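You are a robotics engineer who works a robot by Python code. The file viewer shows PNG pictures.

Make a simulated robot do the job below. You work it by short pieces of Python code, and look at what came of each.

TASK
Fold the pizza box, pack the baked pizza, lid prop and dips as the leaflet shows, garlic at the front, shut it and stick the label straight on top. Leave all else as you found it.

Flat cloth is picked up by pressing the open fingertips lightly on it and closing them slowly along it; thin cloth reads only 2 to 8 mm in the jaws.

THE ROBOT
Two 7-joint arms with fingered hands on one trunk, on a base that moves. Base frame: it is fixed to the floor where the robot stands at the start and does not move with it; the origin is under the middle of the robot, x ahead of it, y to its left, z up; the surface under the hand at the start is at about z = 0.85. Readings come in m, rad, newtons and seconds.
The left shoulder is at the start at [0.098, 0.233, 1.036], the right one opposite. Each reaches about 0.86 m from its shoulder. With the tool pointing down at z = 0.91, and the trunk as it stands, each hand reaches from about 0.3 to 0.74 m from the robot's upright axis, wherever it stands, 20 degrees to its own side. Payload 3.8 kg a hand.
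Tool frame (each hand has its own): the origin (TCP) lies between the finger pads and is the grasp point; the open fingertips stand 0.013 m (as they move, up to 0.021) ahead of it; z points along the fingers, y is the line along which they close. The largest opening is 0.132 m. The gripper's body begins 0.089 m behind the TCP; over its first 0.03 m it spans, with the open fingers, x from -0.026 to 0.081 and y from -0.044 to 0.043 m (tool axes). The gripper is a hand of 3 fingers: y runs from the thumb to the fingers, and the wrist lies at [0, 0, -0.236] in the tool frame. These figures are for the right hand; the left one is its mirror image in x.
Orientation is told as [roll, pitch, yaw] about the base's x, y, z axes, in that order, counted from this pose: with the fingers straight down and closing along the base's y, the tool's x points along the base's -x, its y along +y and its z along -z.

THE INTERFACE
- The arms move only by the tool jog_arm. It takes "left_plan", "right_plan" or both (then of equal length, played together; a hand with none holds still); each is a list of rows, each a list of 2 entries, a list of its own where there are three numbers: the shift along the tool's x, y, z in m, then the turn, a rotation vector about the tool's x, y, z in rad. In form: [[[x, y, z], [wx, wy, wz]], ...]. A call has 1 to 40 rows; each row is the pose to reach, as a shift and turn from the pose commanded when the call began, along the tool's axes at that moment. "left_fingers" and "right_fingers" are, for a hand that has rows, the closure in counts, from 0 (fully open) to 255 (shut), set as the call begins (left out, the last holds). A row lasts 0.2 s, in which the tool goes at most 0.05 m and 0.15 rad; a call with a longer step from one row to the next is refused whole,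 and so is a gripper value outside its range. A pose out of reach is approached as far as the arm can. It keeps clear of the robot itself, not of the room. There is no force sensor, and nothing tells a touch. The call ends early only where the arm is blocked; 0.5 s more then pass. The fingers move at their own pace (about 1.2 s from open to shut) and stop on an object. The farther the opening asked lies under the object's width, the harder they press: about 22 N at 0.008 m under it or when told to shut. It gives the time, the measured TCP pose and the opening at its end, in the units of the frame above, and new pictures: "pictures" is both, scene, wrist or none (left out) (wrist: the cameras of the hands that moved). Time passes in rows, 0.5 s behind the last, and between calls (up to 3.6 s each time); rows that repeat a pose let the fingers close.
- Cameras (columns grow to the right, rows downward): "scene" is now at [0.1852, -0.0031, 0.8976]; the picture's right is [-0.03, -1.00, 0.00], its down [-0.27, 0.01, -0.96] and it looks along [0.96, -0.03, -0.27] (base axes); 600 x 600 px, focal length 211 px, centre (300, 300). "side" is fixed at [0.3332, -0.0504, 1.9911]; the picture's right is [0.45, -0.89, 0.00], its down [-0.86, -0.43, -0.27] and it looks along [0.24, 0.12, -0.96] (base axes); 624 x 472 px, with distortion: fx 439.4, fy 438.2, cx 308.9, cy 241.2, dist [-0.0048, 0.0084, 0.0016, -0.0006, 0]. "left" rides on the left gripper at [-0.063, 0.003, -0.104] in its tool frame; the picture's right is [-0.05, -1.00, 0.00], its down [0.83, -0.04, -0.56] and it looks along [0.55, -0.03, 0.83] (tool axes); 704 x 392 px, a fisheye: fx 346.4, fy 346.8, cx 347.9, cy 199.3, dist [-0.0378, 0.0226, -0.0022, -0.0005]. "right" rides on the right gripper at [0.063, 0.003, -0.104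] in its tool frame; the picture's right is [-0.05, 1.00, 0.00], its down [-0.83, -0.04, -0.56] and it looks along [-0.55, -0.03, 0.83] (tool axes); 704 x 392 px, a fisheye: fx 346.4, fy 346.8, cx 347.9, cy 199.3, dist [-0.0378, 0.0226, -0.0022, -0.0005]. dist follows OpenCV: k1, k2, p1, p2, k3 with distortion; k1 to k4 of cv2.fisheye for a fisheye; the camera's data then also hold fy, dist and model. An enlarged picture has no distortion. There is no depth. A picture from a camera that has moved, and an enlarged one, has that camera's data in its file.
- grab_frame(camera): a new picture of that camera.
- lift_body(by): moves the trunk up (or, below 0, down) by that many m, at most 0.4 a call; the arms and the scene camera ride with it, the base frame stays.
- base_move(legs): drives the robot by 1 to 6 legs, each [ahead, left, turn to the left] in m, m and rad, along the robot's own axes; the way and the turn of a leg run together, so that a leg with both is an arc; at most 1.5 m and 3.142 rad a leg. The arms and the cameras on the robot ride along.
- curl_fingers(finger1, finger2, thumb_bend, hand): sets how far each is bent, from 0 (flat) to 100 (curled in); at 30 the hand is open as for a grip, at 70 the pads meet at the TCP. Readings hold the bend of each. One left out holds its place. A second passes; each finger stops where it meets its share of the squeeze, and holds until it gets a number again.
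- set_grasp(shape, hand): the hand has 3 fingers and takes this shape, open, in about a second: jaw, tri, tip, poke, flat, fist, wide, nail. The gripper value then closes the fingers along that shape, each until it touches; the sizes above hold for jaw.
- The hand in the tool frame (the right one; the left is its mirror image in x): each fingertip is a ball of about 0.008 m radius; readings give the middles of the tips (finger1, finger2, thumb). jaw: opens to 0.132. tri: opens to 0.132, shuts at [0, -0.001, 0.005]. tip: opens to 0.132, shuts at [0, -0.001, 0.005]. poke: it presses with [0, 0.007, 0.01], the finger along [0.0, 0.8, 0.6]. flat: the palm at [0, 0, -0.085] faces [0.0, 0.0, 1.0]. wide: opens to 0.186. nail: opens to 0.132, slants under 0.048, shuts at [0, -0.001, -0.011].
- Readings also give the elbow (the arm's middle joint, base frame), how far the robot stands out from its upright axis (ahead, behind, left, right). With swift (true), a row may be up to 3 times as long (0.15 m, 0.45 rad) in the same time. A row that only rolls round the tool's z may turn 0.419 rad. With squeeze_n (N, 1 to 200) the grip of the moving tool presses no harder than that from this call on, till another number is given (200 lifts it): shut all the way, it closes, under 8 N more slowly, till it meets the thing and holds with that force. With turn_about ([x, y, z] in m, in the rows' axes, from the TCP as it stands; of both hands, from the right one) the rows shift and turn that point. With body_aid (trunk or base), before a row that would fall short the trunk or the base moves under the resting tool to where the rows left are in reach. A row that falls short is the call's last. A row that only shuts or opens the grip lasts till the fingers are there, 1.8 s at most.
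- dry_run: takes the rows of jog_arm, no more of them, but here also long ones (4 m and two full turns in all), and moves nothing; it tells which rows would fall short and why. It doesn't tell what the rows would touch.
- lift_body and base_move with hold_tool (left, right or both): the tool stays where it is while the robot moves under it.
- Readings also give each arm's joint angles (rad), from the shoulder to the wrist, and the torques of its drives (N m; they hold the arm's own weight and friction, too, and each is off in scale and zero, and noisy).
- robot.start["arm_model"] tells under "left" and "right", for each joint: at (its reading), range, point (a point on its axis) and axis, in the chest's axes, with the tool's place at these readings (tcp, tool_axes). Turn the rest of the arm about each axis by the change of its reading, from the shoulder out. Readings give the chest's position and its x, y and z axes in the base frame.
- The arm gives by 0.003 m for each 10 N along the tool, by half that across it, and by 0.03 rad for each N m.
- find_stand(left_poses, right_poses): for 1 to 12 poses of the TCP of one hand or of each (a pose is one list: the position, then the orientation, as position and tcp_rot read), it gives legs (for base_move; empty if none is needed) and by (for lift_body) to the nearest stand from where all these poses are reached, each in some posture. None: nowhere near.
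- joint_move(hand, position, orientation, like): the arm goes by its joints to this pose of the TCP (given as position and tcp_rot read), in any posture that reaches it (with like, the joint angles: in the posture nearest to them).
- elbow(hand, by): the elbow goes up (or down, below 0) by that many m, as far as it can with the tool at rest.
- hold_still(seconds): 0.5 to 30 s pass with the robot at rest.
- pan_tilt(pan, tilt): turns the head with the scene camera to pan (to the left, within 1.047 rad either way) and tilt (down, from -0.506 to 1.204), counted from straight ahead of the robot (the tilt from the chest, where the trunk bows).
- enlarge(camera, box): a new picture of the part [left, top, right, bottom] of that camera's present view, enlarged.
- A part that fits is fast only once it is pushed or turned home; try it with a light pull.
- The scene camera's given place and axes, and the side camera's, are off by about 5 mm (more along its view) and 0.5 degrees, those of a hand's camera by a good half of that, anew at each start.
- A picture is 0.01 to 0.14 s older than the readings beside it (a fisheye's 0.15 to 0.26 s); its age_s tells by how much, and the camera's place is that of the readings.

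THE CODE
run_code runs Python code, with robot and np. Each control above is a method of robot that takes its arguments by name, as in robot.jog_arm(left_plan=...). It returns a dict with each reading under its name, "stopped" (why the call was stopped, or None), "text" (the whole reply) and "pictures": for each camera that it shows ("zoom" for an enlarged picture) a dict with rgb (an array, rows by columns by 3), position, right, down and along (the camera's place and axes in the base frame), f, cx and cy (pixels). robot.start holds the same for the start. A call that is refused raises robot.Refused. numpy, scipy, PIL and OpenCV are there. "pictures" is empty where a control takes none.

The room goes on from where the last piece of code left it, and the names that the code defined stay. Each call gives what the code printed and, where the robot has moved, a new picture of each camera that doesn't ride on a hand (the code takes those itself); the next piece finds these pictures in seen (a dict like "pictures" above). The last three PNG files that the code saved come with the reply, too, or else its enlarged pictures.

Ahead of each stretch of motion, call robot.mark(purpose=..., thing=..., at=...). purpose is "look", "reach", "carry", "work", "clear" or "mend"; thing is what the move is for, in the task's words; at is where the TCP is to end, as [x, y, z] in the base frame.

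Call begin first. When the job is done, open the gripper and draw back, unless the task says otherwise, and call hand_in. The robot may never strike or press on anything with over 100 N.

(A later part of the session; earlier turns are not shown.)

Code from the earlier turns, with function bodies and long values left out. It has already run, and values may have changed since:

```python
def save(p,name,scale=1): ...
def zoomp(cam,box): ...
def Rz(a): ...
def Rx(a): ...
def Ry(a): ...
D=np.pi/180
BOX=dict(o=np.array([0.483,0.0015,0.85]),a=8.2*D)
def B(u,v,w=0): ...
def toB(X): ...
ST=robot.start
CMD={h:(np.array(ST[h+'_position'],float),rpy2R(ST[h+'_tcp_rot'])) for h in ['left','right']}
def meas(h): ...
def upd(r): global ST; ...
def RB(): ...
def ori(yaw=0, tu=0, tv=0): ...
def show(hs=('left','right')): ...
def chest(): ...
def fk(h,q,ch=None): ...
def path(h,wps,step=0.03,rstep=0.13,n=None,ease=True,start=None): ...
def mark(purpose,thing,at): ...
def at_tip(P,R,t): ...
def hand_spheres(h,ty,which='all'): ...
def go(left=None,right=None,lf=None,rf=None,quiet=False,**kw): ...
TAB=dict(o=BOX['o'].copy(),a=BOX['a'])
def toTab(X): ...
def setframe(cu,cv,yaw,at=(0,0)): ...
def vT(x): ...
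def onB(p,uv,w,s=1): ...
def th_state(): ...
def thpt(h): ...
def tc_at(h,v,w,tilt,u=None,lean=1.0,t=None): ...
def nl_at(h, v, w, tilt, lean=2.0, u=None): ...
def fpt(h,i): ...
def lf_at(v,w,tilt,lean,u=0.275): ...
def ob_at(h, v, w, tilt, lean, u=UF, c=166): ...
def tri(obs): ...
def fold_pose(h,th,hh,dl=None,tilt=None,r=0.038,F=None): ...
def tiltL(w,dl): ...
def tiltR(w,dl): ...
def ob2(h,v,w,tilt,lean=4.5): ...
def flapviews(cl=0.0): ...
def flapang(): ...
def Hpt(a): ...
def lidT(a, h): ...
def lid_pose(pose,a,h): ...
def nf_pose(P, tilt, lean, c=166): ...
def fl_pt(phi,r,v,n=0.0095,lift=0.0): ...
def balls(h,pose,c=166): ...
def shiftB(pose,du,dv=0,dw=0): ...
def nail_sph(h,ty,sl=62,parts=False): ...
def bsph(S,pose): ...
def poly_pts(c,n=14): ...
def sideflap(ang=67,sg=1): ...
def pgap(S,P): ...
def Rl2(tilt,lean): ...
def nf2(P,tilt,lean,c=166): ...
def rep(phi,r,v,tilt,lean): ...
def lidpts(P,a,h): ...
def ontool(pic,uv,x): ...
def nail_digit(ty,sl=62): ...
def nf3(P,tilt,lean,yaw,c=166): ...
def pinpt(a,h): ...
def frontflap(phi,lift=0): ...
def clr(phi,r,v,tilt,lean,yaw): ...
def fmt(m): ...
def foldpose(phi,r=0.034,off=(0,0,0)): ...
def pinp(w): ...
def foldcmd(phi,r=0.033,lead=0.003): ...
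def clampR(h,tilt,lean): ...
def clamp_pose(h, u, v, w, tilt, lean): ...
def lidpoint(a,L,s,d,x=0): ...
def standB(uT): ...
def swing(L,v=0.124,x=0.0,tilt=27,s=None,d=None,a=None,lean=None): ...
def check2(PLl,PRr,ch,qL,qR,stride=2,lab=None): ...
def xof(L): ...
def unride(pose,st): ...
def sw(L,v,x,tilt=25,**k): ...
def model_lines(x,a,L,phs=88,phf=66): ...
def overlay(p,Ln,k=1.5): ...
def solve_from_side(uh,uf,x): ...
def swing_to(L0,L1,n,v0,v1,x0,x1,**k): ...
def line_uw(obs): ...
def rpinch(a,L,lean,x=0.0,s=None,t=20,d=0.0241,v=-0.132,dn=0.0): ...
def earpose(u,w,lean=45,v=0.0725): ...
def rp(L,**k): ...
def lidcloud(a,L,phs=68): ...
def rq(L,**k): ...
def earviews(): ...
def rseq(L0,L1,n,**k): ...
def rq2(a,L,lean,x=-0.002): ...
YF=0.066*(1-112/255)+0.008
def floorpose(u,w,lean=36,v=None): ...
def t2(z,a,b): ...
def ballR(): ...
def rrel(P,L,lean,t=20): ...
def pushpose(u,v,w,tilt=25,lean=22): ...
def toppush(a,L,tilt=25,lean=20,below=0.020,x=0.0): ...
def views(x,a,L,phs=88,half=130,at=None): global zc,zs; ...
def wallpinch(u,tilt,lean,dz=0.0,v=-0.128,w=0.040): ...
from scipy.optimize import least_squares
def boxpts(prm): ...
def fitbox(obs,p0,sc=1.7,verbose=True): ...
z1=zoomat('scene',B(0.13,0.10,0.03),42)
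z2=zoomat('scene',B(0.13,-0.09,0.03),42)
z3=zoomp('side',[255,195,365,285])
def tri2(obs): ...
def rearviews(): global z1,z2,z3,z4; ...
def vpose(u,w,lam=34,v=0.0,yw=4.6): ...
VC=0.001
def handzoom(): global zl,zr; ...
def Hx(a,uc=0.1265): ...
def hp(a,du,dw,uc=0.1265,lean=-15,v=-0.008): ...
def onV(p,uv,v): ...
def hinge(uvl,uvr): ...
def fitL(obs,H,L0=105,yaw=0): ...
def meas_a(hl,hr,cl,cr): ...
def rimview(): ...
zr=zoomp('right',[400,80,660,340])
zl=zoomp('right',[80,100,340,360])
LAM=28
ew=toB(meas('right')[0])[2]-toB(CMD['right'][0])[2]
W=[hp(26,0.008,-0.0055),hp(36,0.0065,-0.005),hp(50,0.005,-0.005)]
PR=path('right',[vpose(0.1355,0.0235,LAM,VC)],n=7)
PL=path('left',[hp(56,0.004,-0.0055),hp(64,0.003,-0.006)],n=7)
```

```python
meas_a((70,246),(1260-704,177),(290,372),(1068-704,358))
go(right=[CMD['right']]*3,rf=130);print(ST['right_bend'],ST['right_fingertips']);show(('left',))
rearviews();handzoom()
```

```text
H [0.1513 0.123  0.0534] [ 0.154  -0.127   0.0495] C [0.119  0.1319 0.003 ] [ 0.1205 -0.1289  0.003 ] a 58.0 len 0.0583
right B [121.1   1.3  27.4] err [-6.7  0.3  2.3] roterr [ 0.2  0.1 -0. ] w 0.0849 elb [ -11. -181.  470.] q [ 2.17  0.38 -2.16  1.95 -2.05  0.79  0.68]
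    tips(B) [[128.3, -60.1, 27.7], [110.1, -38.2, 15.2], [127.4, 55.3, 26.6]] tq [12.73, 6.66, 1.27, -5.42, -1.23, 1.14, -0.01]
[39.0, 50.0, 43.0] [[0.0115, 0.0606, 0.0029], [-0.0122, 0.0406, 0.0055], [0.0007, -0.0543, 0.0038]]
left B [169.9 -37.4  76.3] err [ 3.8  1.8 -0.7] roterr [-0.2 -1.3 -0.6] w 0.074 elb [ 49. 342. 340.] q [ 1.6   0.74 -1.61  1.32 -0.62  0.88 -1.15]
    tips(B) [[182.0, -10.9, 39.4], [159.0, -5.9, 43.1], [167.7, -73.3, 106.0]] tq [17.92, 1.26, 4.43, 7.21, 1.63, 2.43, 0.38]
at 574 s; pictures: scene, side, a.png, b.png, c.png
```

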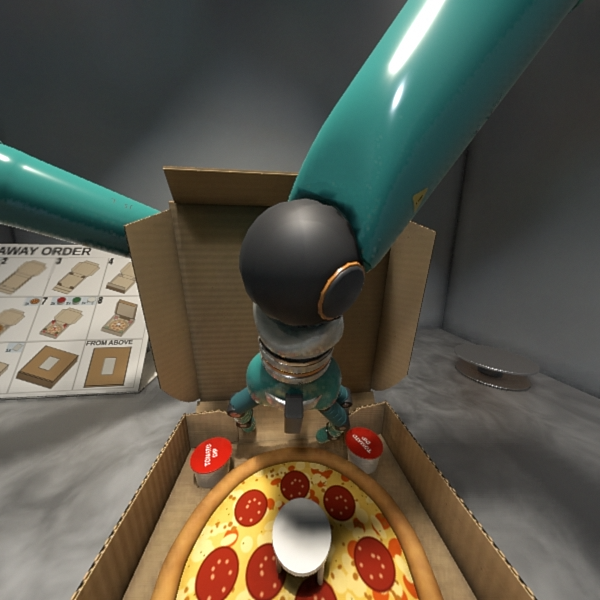

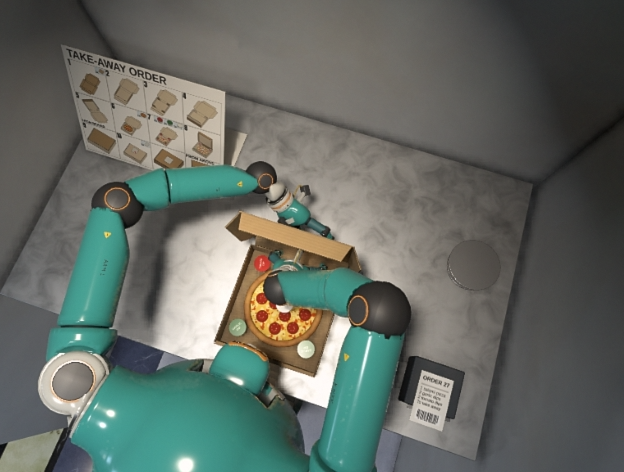

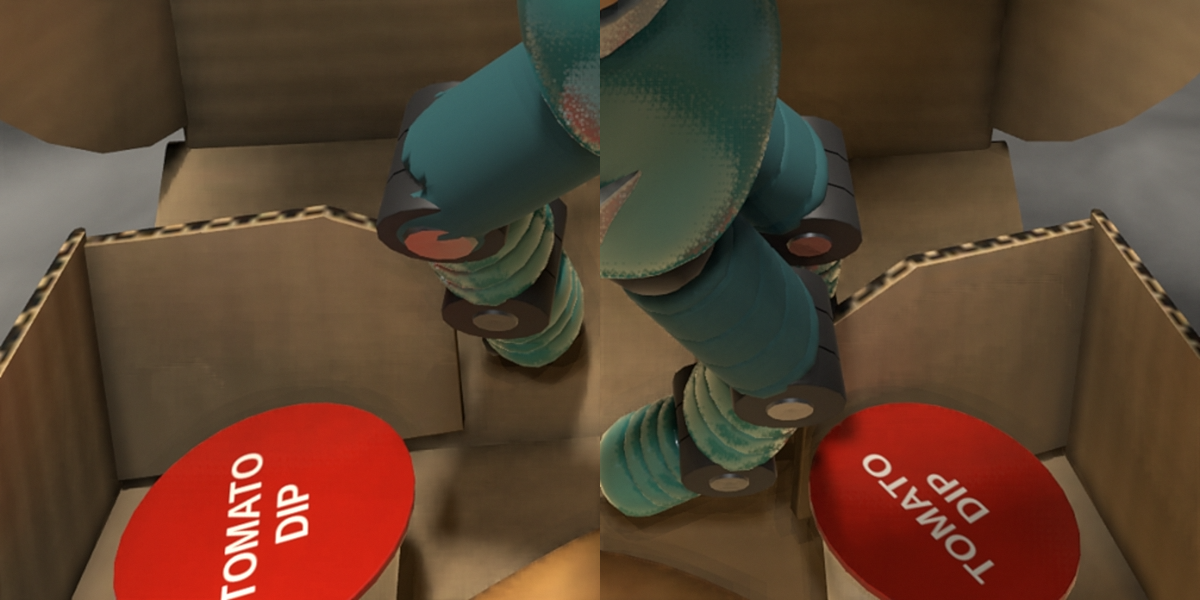

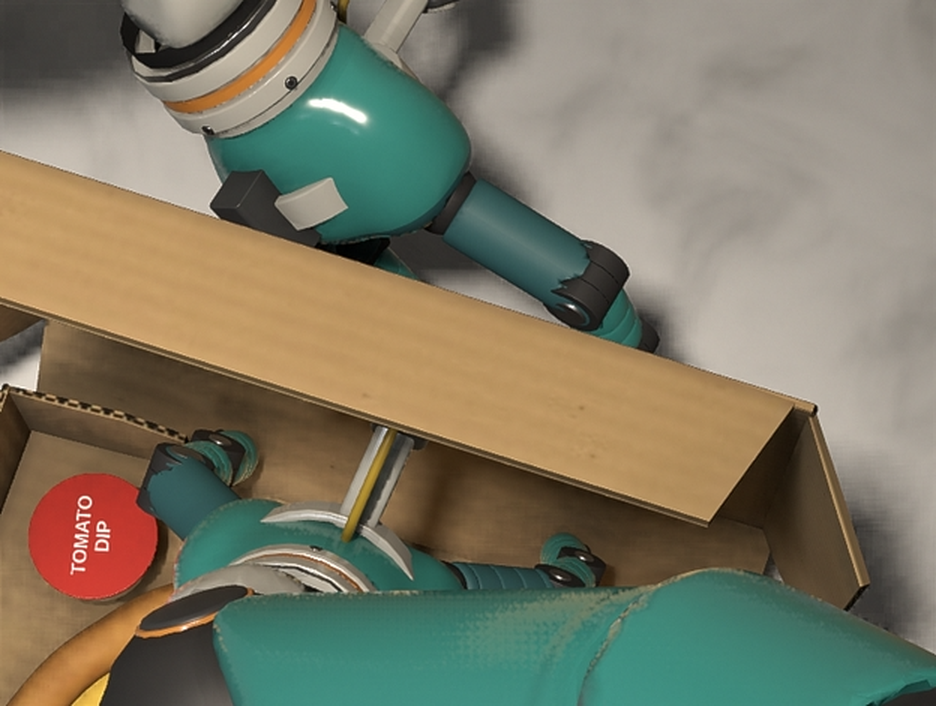

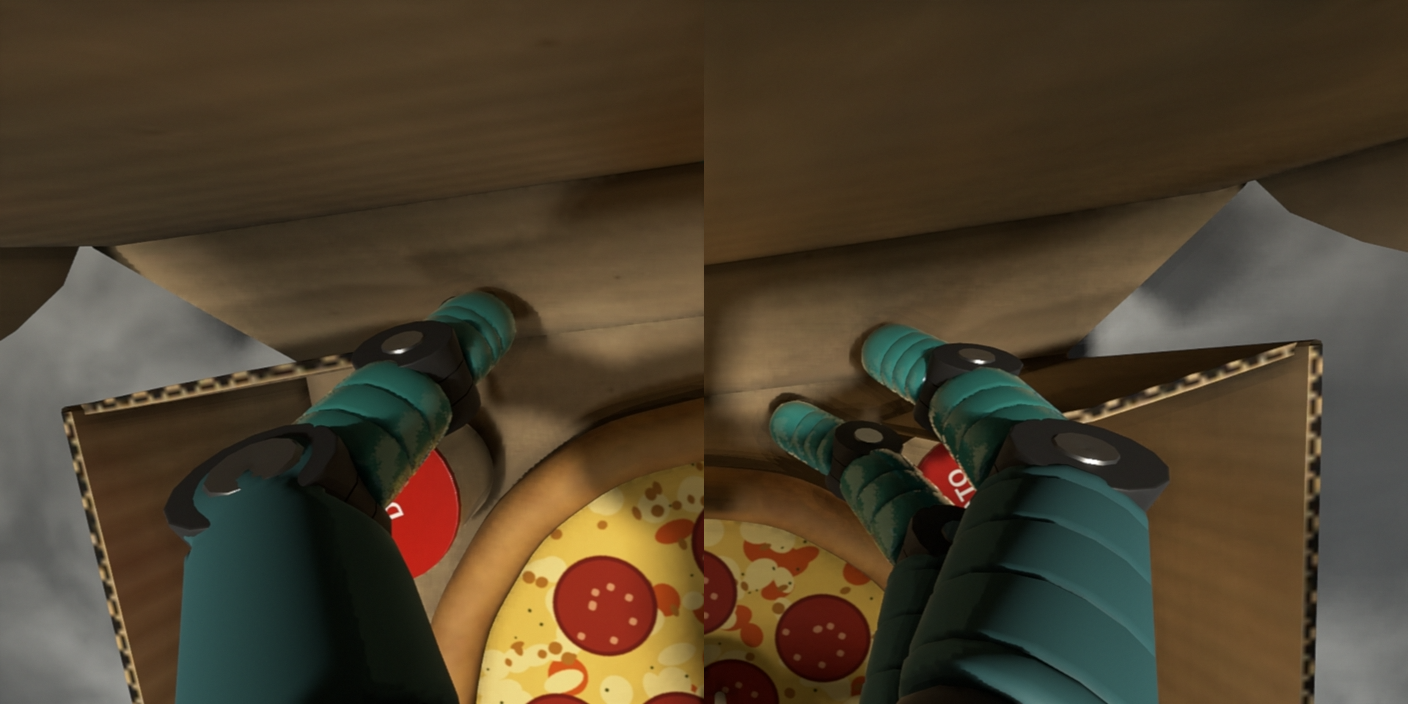

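```python
go(right=[CMD['right']]*4,rf=195);print(ST['right_bend'],ST['right_fingertips']);show(('left',))
rearviews();handzoom()
```

```text
right B [119.4   0.7  28. ] err [-8.4 -0.2  2.9] roterr [ 0.2  0.  -0.5] w 0.0519 elb [ -12. -180.  474.] q [ 2.17  0.38 -2.16  1.95 -2.04  0.79  0.68]
    tips(B) [[128.0, -51.7, 28.3], [109.3, -21.6, 17.2], [123.9, 33.4, 25.6]] tq [12.73, 6.87, 0.88, -5.82, -1.42, 1.08, -0.1]
[44.0, 61.0, 56.0] [[0.0123, 0.0515, 0.0038], [-0.012, 0.0235, 0.0048], [-0.0001, -0.0328, 0.0042]]
left B [170.8 -37.1  76.3] err [ 4.7  2.1 -0.7] roterr [-0.3 -1.4 -0.6] w 0.0745 elb [ 49. 342. 340.] q [ 1.6   0.74 -1.61  1.32 -0.62  0.89 -1.15]
    tips(B) [[182.9, -10.7, 39.4], [158.3, -6.2, 41.9], [168.5, -73.1, 106.0]] tq [18.01, 1.31, 4.19, 7.17, 1.76, 2.57, 0.35]
at 575 s; pictures: scene, side, a.png, b.png, c.png
```

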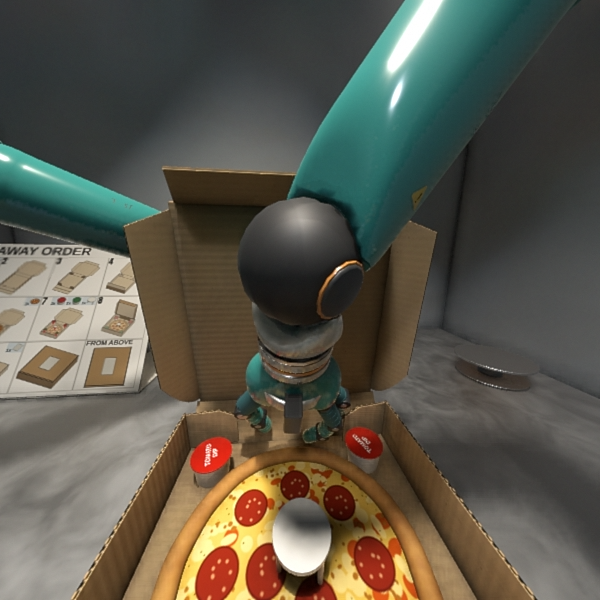

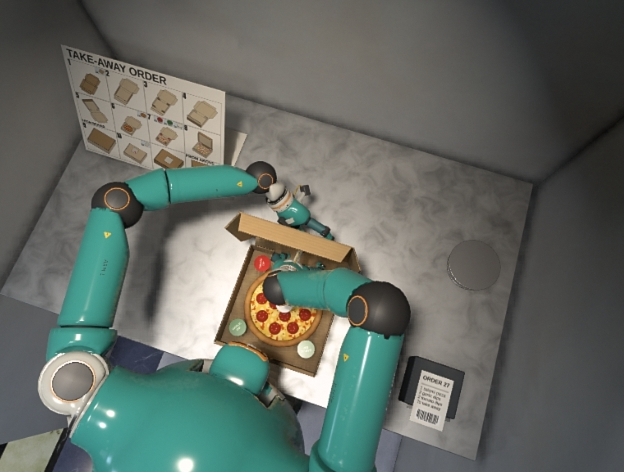

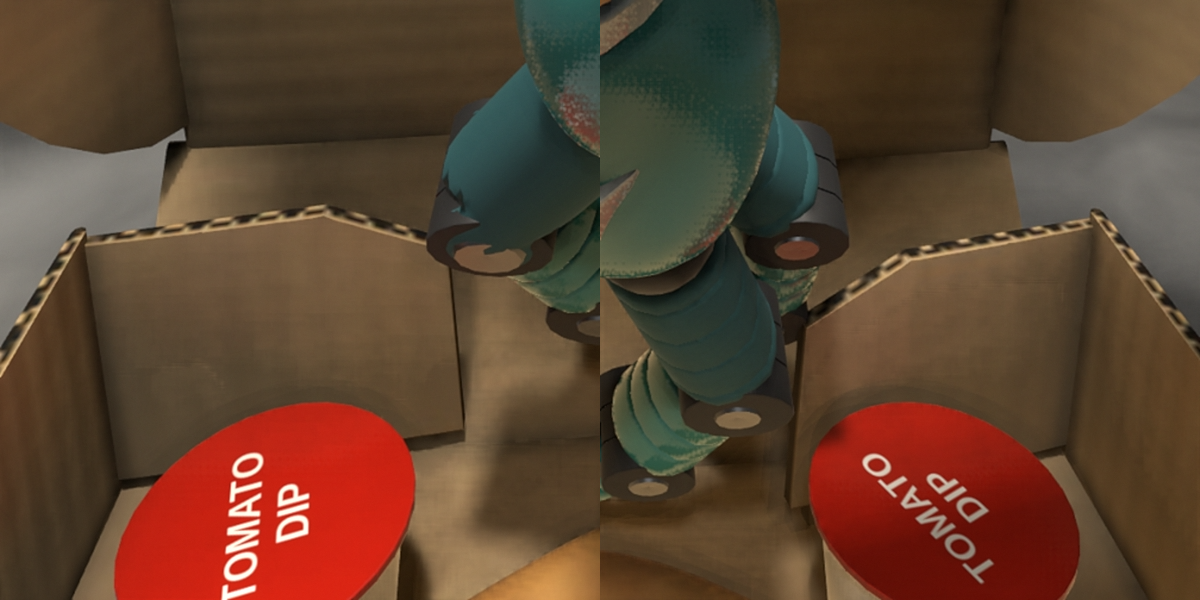

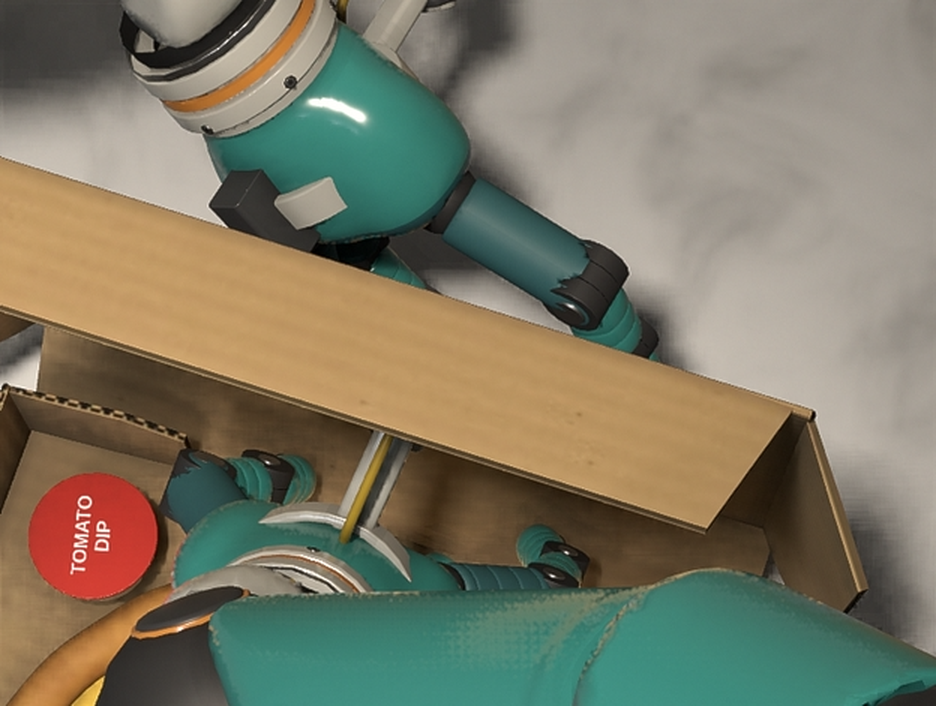

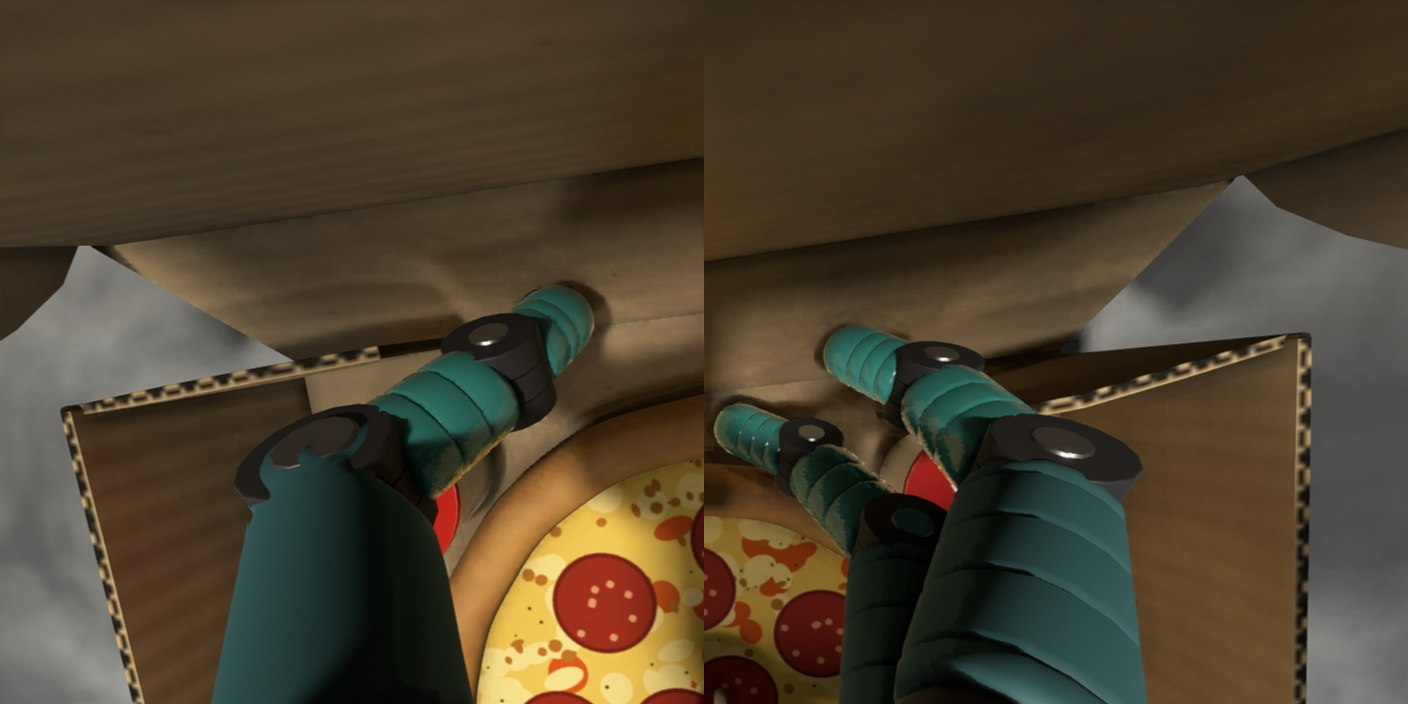

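```python
cl,cr=CMD['left'],CMD['right']
PR=path('right',[shiftB(cr,0.0,0.004,-0.001)],n=3)
PL=[cl]*3+path('left',[shiftB(cl,-0.008,0.001,0.004)],n=6)
go(left=PL,right=PR,rf=238);print(ST['right_bend'],ST['right_fingertips'])
rearviews();handzoom()
```

```text
left B [163.7 -34.4  78.7] err [ 5.6  3.8 -2.3] roterr [ 0.  -1.2 -0.4] w 0.0749 elb [ 47. 347. 340.] q [ 1.61  0.76 -1.62  1.37 -0.63  0.87 -1.13]
    tips(B) [[174.8, -13.4, 48.5], [151.3, 2.5, 40.0], [161.6, -62.2, 101.7]] tq [18.07, -0.92, 6.24, 8.45, 2.59, 1.83, 0.42]
right B [120.    0.2  27.3] err [-7.9 -4.7  3.2] roterr [-0.9 -0.2 -1.5] w 0.016 elb [ -10. -176.  469.] q [ 2.17  0.36 -2.16  1.94 -2.02  0.82  0.69]
    tips(B) [[129.4, -32.8, 29.4], [110.3, -2.4, 20.0], [119.0, -0.5, 28.5]] tq [13.58, 4.67, 4.8, -5.86, -2.35, -0.85, -0.35]
[56.0, 72.0, 75.0] [[0.0124, 0.0319, 0.0034], [-0.0117, 0.0037, 0.0019], [-0.0002, 0.0008, -0.0015]]
at 581 s; pictures: scene, side, a.png, b.png, c.png
```

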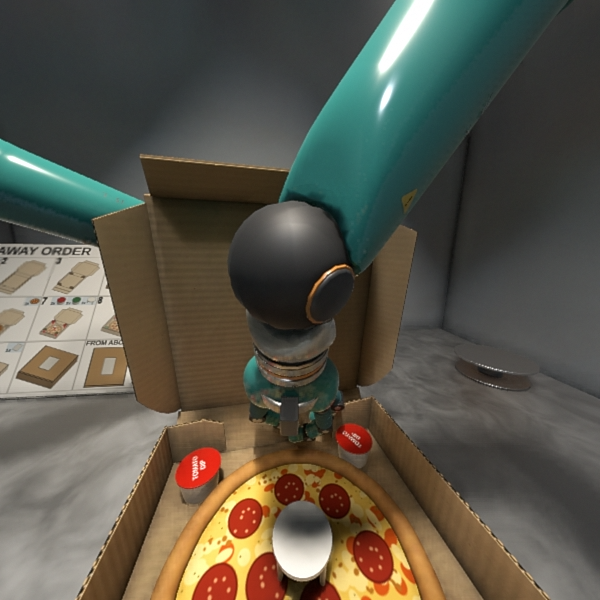

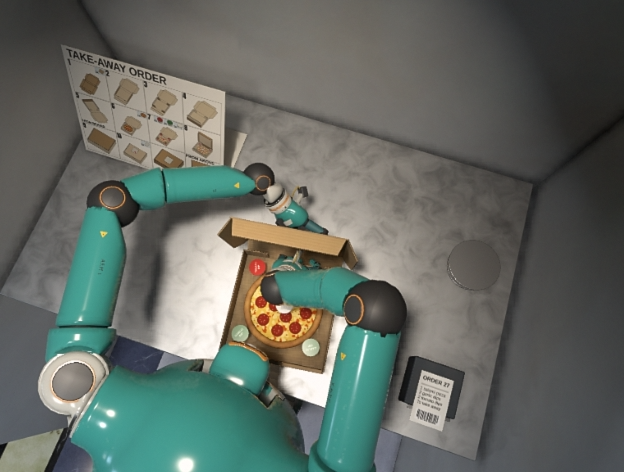

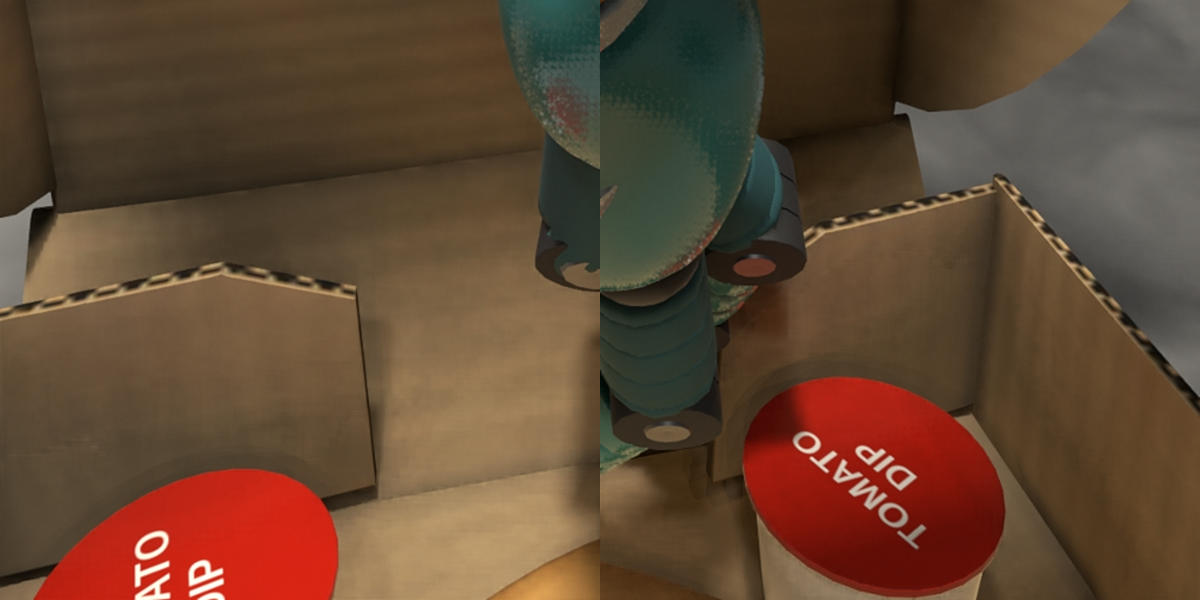

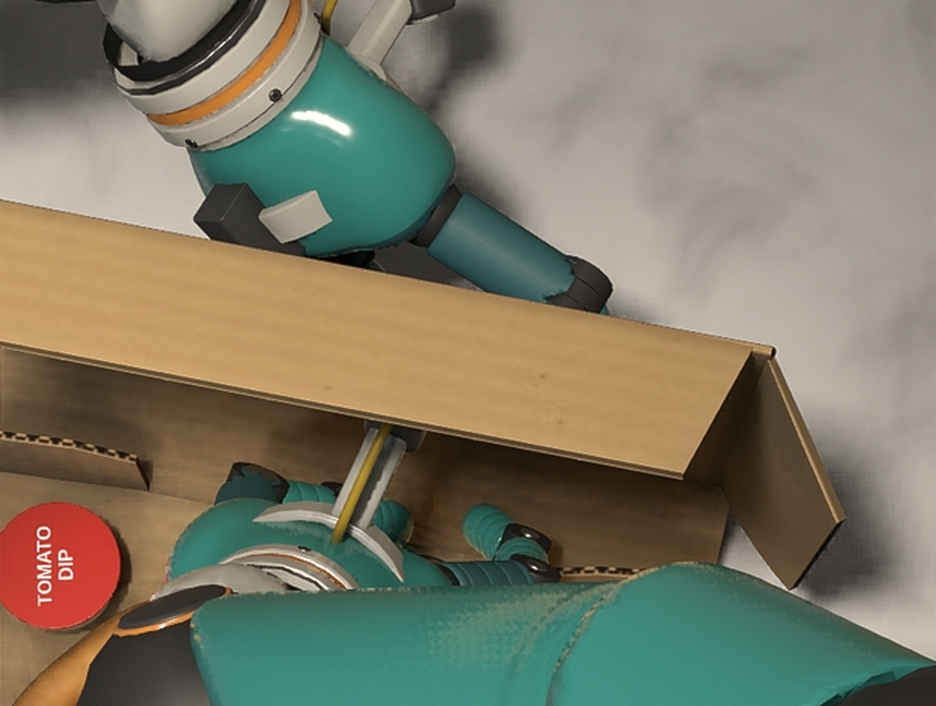

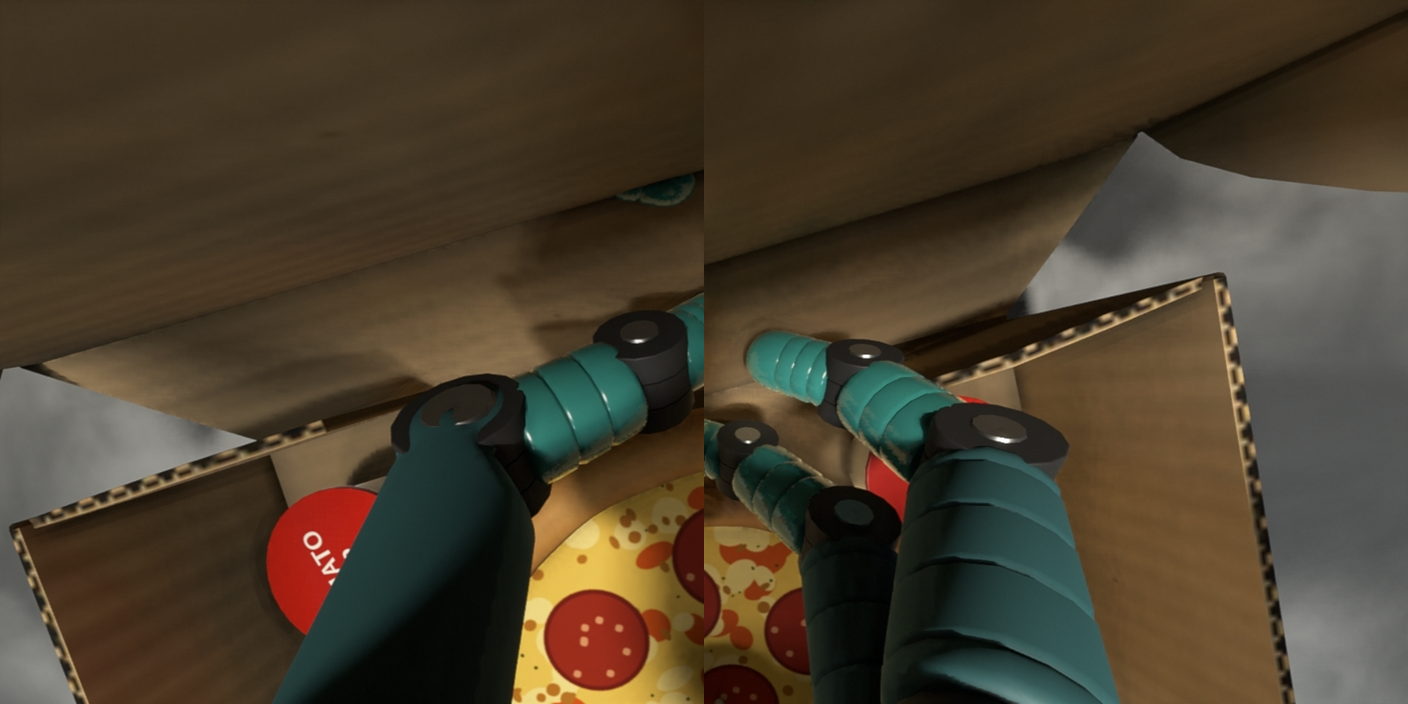

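```python
zs=zoomp('side',[195,160,395,400]);save(zs,'a.png',1.7)
cl_,cr_=onB(zl,(258,441),0.003),onB(zr,(1008-704,317),0.003);wl_,wr_=onB(zl,(14,527),0.054),onB(zr,(1221-704,275),0.054)
print('crease ends',cl_.round(4),cr_.round(4),'wall ends',wl_.round(4),wr_.round(4))
yw=np.degrees(np.arctan2(wr_[0]-wl_[0],wl_[1]-wr_[1]));mid_=(wl_+wr_)/2;print(yw,mid_)
for w in (0.046,0.05,0.054): print(w,onB(zl,(18,367),w).round(4),onB(zr,(1140-704,132),w).round(4))
print('Hr',tri([(zr,np.array((1140-704,132))),(z2,np.array((303,114)))]),'Hl',tri([(zl,np.array((18,367))),(z1,np.array((40,208)))]))
print(ST['left_bend'],ST['left_fingertips'])
```

```text
crease ends [0.1048 0.1452 0.003 ] [ 0.1348 -0.114   0.003 ] wall ends [0.1012 0.1483 0.054 ] [ 0.1339 -0.1181  0.054 ]
6.993003113454961 [0.11758791 0.01512113 0.054     ]
0.046 [0.1344 0.1504 0.046 ] [ 0.1673 -0.112   0.046 ]
0.05 [0.134  0.1442 0.05  ] [ 0.1657 -0.1079  0.05  ]
0.054 [0.1337 0.138  0.054 ] [ 0.1641 -0.1038  0.054 ]
Hr (array([ 0.1635, -0.1026,  0.051 ]), array([0.0031, 0.0031])) Hl (array([0.134 , 0.1447, 0.0494]), array([0.0002, 0.0002]))
[53.0, 43.0, 52.0] [[-0.0118, 0.0363, 0.0044], [0.0125, 0.0531, 0.0055], [0.0006, -0.036, 0.003]]
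at 583 s; pictures: a.png
```

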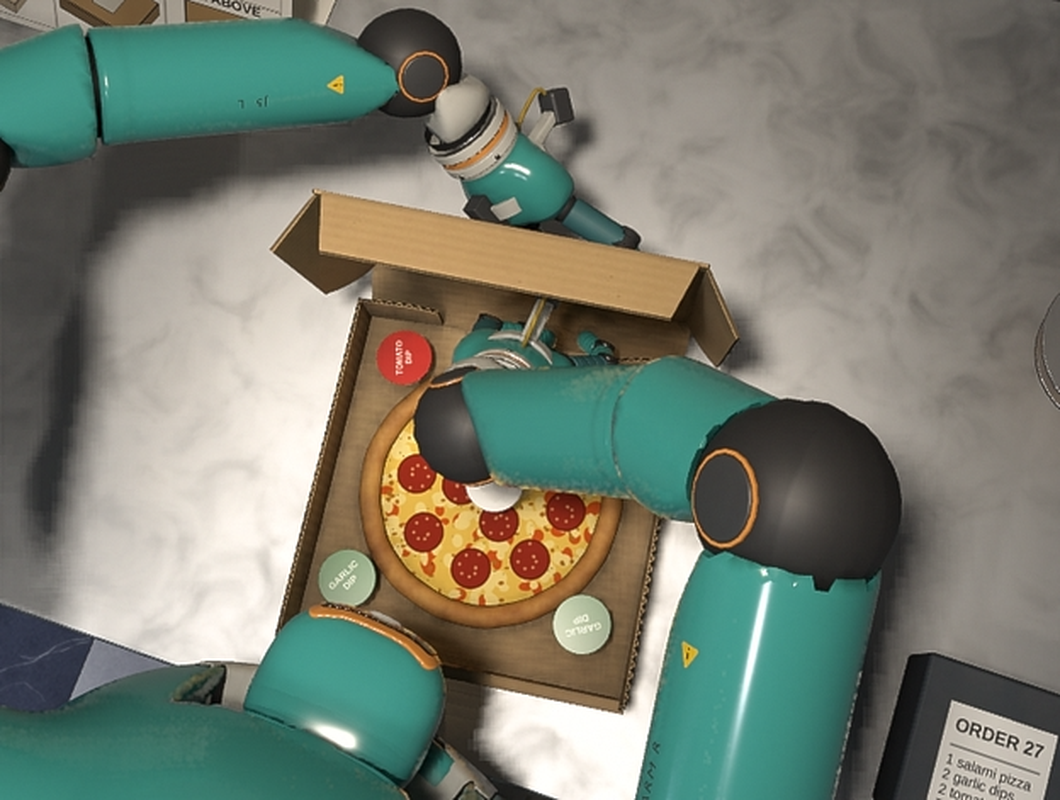

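```python
o=toTab(B(0.1201,0.0154,0));setframe(o[0],o[1],(BOX['a']-TAB['a'])/D+7.0,at=(0.1265,0));print(toTab(B(0,0,0)),(BOX['a']-TAB['a'])/D);show()
p,R=meas('right');f1=toB(p+R@np.array(ST['right_fingertips'][0]))
F1=np.array([0.012,0.031,0.004]);TH=np.array([0,-0.031,0.004])
def rpose(x): return at_tip(B(*f1),ori(180+x[0],x[1],x[2]),F1)
def res(x):
    e=rpose(x);t=toB(e[0]+e[1]@TH);wall=f1[0]+(0.0128-f1[2])/np.tan(58.5*D)
    return [(t[0]-wall)*1e3,(t[2]-0.0128)*1e3,(x[1]-28)*0.3]
s=least_squares(res,[0,28,-12]);print(s.x.round(1),np.round(s.fun,2));RT=rpose(s.x)
print([toB(RT[0]+RT[1]@np.array(t)).round(4) for t in (F1,TH,[-0.012,0.031,0.005],[0.063,0,-0.104],[0,0,-0.236])])
S=bsph(hand_spheres('right',0.031),RT)
earR=poly_pts([np.array([0.125,-0.127,0.004]),np.array([0.125,-0.127,0.052]),np.array([0.127,-0.069,0.046]),np.array([0.127,-0.069,0.007])],15);earL=earR*[1,-1,1]
dips=np.array([[0.090+0.0213*np.cos(t),sg*0.087+0.0213*np.sin(t),0.031] for t in np.linspace(0,6.3,30) for sg in (1,-1)])
print('earR %.4f earL %.4f dips %.4f'%(pgap(S,earR),pgap(S,earL),pgap(S,dips)),'low',(S[:,2]-S[:,3]).min().round(4))
cl=CMD['left'];bl=toB(cl[0]+cl[1]@np.array([0.012,YF,0.005]));print('left cmd ball',bl.round(4))
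```

```text
[-0.04487019  0.07618527  0.        ] 7.4
left B [163.7 -54.7  78.7] err [ 6.   3.1 -2.3] roterr [-0.1 -1.2 -0.4] w 0.0749 elb [ 95. 338. 340.] q [ 1.61  0.76 -1.62  1.37 -0.63  0.87 -1.13]
    tips(B) [[177.2, -35.3, 48.5], [155.9, -16.6, 40.0], [158.2, -82.1, 101.7]] tq [18.07, -0.92, 6.24, 8.45, 2.59, 1.83, 0.42]
right B [124.5 -15.   27.3] err [-8.4 -3.7  3.2] roterr [-0.9 -0.1 -1.5] w 0.016 elb [ -26. -174.  469.] q [ 2.17  0.36 -2.16  1.94 -2.02  0.82  0.69]
    tips(B) [[129.8, -49.0, 29.4], [114.6, -16.5, 20.0], [123.5, -15.7, 28.5]] tq [13.58, 4.67, 4.8, -5.86, -2.35, -0.85, -0.35]
[ -0.4  28.  -10.5] [-0.  0.  0.]
[array([ 0.1298, -0.049 ,  0.0294]), array([0.1196, 0.0111, 0.0128]), array([ 0.1091, -0.051 ,  0.0175]), array([0.1244, 0.0029, 0.1413]), array([0.0068, 0.0192, 0.2267])]
earR 0.0043 earL 0.0243 dips -0.0000 low 0.0025
left cmd ball [ 0.1487 -0.0253  0.0485]
at 583 s; pictures: none, as the robot has not moved
```

```python
F1=np.array([0.012,0.026,0.004]);TH=np.array([0,-0.026,0.004])
def res(x):
    e=rpose(x);t=toB(e[0]+e[1]@TH);wall=f1[0]+(0.012-f1[2])/np.tan(58.5*D)
    return [(t[0]-wall)*1e3,(t[2]-0.012)*1e3,(x[1]-27)*0.3]
s=least_squares(res,[0,28,-12]);print(s.x.round(1));RT=rpose(s.x)
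S=bsph(hand_spheres('right',0.026),RT);print('earR %.4f dips %.4f'%(pgap(S,earR),pgap(S,dips)),[toB(RT[0]+RT[1]@np.array(t)).round(4) for t in (F1,TH,[-0.012,0.026,0.005])])
RC=shiftB(RT,0.008,0.0,-0.003)
PR=path('right',[RC],n=8)
PL=path('left',[pushpose(0.1487,-0.0235,0.0485,44,-16)],n=8)
check2(PL,PR,chest(),ST['left_joint angles'],ST['right_joint angles'],7)
go(left=PL,right=PR,rf=185);print(ST['right_bend'],ST['right_fingertips'])
rearviews();handzoom()
```

```text
[ -0.   27.  -13.5]
earR 0.0052 dips 0.0006 [array([ 0.1298, -0.049 ,  0.0294]), array([0.1191, 0.0003, 0.012 ]), array([ 0.1089, -0.0517,  0.018 ])]
0 R e0.000 d0.410 [-0.05 -0.1   0.47] [ 2.2  0.3 -2.2  1.9 -2.   0.8  0.6] | L e0.000 d0.519 [0.01 0.42 0.35] [ 1.6  0.8 -1.6  1.4 -0.6  0.8 -1.1] gap 0.014 body 0.067 minv -0.168 leaf 0.165
7 R e0.000 d0.418 [-0.06 -0.06  0.47] [ 2.2  0.2 -2.2  1.9 -1.9  0.8  0.4] | L e0.000 d0.507 [0.   0.43 0.35] [ 1.6  0.8 -1.6  1.5 -0.6  0.7 -1. ] gap 0.015 body 0.047 minv -0.154 leaf 0.166
left B [167.1 -48.8  77.7] err [ 5.5  6.  -3.1] roterr [ 0.2 -1.2 -0.8] w 0.0763 elb [ 94. 351. 350.] q [ 1.62  0.81 -1.64  1.44 -0.64  0.76 -1.03]
    tips(B) [[178.1, -21.8, 41.0], [155.3, -14.6, 43.2], [165.0, -84.3, 106.5]] tq [20.22, -0.43, 7.91, 8.42, 2.75, 1.17, 0.5]
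right B [117.6 -23.7  23.5] err [-7.7  0.4  5. ] roterr [ 0.6  0.  -0.4] w 0.0376 elb [ -35. -135.  480.] q [ 2.24  0.25 -2.22  1.9  -1.89  0.84  0.4 ]
    tips(B) [[129.8, -48.8, 31.3], [109.7, -47.8, 18.7], [119.0, 2.8, 14.8]] tq [10.0, 6.02, 0.65, -5.25, -1.6, -0.19, -0.22]
[59.0, 62.0, 58.0] [[0.0119, 0.0261, 0.0038], [-0.0115, 0.0225, 0.0054], [-0.0001, -0.0278, 0.0028]]
at 587 s; pictures: scene, side, a.png, b.png, c.png
```

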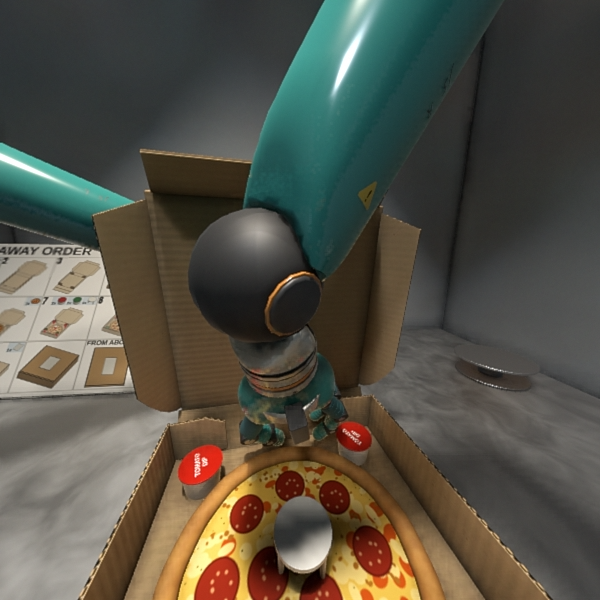

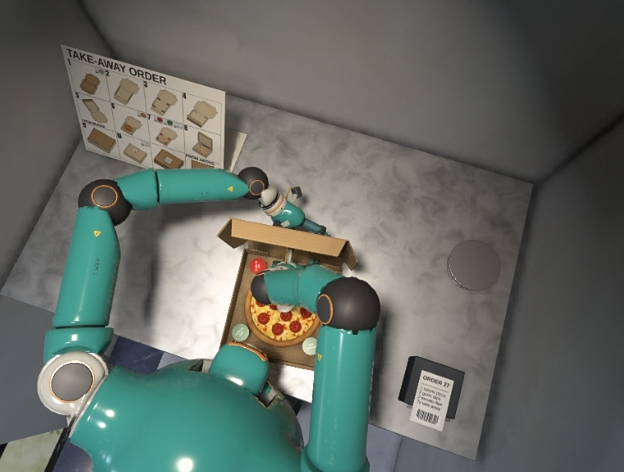

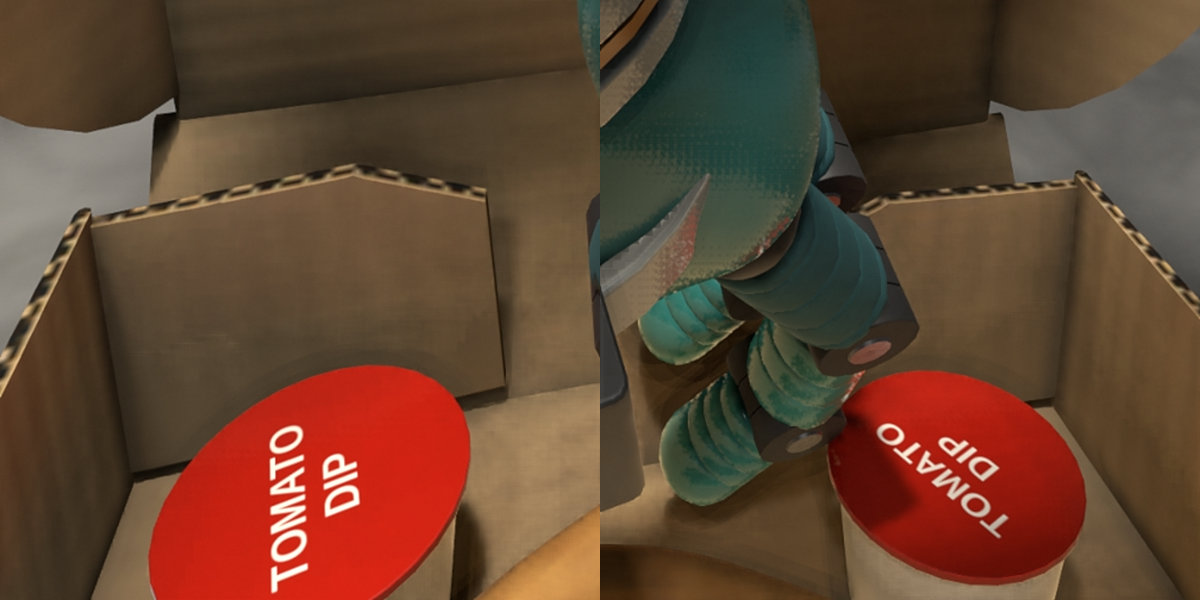

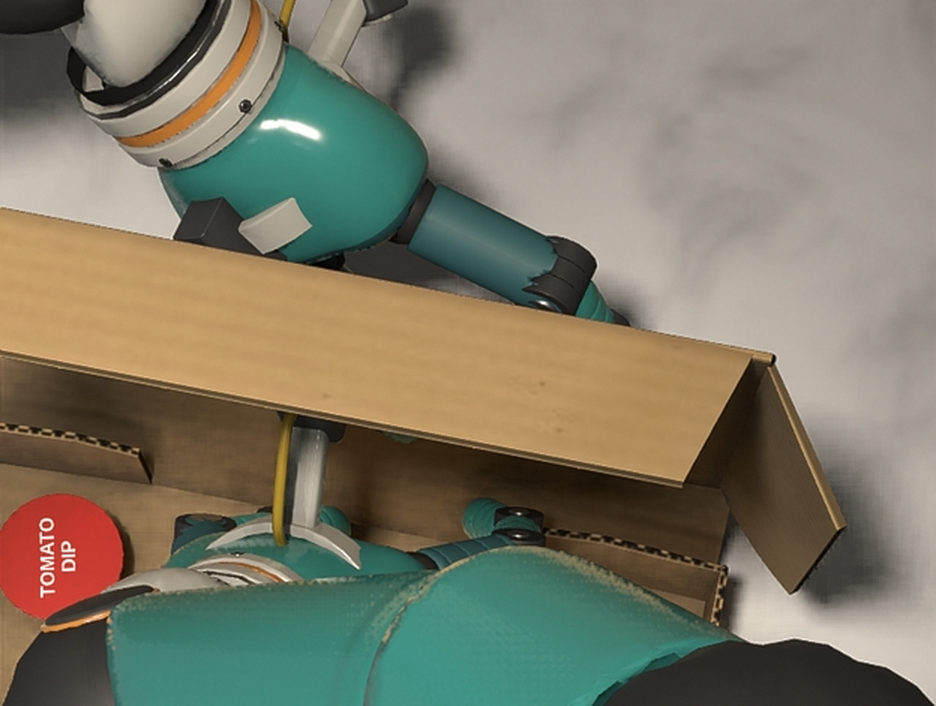

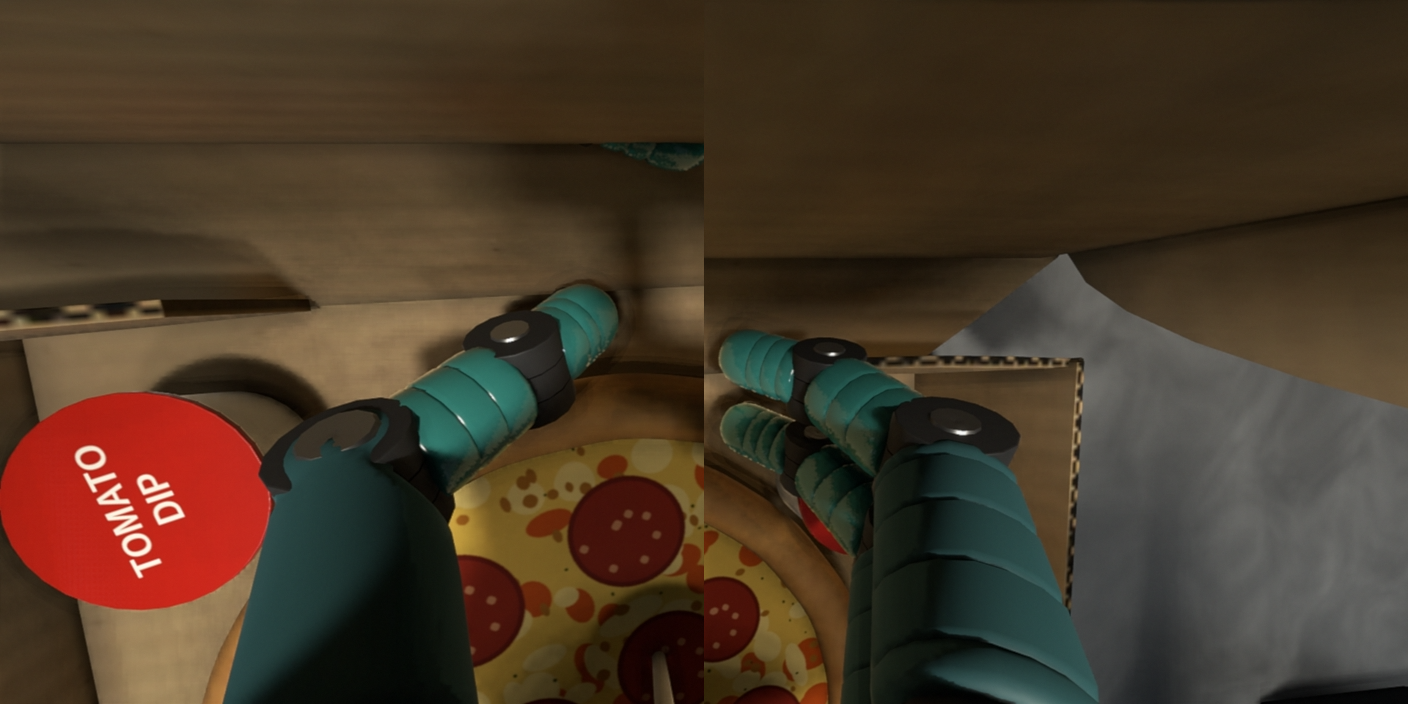

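```python
def force(h,tau0,tip):
    q=np.array(ST[h+'_joint angles']);pp,RR,pts,axs=fk(h,q,chest());P=pp+RR@np.array(tip)
    J=np.cross(axs,P-pts);dt=np.array(ST[h+'_joint torques'])-np.array(tau0)
    wt=np.array([0.5,0.6,0.8,1,2,2,2])
    F=np.linalg.lstsq(J*wt[:,None],dt*wt,rcond=None)[0];return (RB().T@F).round(1),(J@F-dt).round(1)
print('left pushes',force('left',[18.5,5.3,4.0,1.8,0.2,-0.05,-0.23],[0.012,0.045,0.005]))
print('right pushes',force('right',[13.2,5.6,3.9,-2.0,-0.37,0.28,0.0],[0.006,0.0,0.004]))
print('Hr',tri([(zr,np.array((1064-704,254))),(z2,np.array((398,114)))]),'crease',onB(zl,(500,295),0.003).round(4),'H line',line_uw([(zl,np.array((100,143))),(z1,np.array((400,90)))]))
print('wall end r',onB(zr,(1080-704,361),0.054).round(4),'scene',onB(z1,(84,211),0.054).round(4),onB(z2,(480,173),0.054).round(4))
```

```text
left pushes (array([-12.4,  -5.5,   6.5]), array([-0. , -0.5, -0.3, -0.6,  0.3,  0.1, -0.1]))
right pushes (array([ 14.6,  -0.2, -17. ]), array([-0.2, -0.7,  0.2, -0.3,  0.1,  0.1,  0.2]))
Hr (array([ 0.1532, -0.1215,  0.0532]), array([0.0021, 0.0021])) crease [0.1296 0.0279 0.003 ] H line [0.154  0.0502]
wall end r [ 0.1268 -0.1312  0.054 ] scene [0.1299 0.1304 0.054 ] [ 0.1281 -0.1247  0.054 ]
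at 587 s; pictures: none, as the robot has not moved
```

```python
def rot_about(pose,P,yaw=0,tv=0,lean=0):
    Rw=RB()@Rz(yaw*D)@Rx(tv*D)@Ry(-lean*D)@RB().T;p,R=pose;return (P+Rw@(p-P),Rw@R)
cr=CMD['right'];Pth=cr[0]+cr[1]@TH
RC2=rot_about(cr,Pth,yaw=-13,tv=-6,lean=2)
m=rot_about(meas('right'),meas('right')[0]+meas('right')[1]@TH,yaw=-13,tv=-6,lean=2)
print([toB(m[0]+m[1]@np.array(t)).round(4) for t in (F1,TH,[-0.012,0.026,0.005],[0.063,0,-0.104])])
S=bsph(hand_spheres('right',0.026),m);print('earR %.4f dips %.4f'%(pgap(S,earR+[0.003,0,0]),pgap(S,dips+[0.003,0,0])))
crust=np.array([[0.003+0.086*np.cos(t),0.086*np.sin(t),0.02] for t in np.linspace(-1,1,40)]);print('crust %.4f'%pgap(S,crust))
assert pgap(S,dips+[0.003,0,0])>0 and pgap(S,crust)>0.002
PR=path('right',[RC2],n=8)
PL=path('left',[pushpose(0.1385,-0.019,0.0495,44,-16)],n=8)
go(left=PL,right=PR)
print('left pushes',force('left',[18.5,5.3,4.0,1.8,0.2,-0.05,-0.23],[0.012,0.045,0.005])[0],'right',force('right',[13.2,5.6,3.9,-2.0,-0.37,0.28,0.0],TH)[0])
rearviews();handzoom()
```

```text
[array([ 0.1184, -0.0476,  0.0366]), array([0.1196, 0.0008, 0.0142]), array([ 0.0976, -0.0466,  0.0247]), array([0.1258, 0.0155, 0.1409])]
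earR 0.0134 dips 0.0093
crust 0.0084
left B [155.  -48.5  80.4] err [ 3.5  1.9 -1.4] roterr [-0.  -1.  -0.4] w 0.0734 elb [ 95. 358. 356.] q [ 1.62  0.83 -1.66  1.51 -0.65  0.72 -1.  ]
    tips(B) [[165.6, -21.5, 43.5], [142.9, -20.8, 51.3], [153.2, -83.9, 109.4]] tq [17.57, 1.9, 5.84, 6.74, 1.56, 1.23, 0.22]
right B [114.8 -24.   25.2] err [-5.  -2.   4.2] roterr [ 0.1 -0.1  0.5] w 0.0344 elb [ -34. -100.  466.] q [ 2.24  0.13 -2.18  1.77 -1.66  1.02  0.41]
    tips(B) [[122.4, -50.4, 34.4], [101.0, -50.2, 24.5], [121.8, -2.6, 14.5]] tq [10.65, 7.16, 2.43, -4.54, -1.69, -0.99, 0.2]
left pushes [-9.3 -1.8  2.9] right [ 11.6   1.7 -13. ]
at 589 s; pictures: scene, side, a.png, b.png, c.png
```

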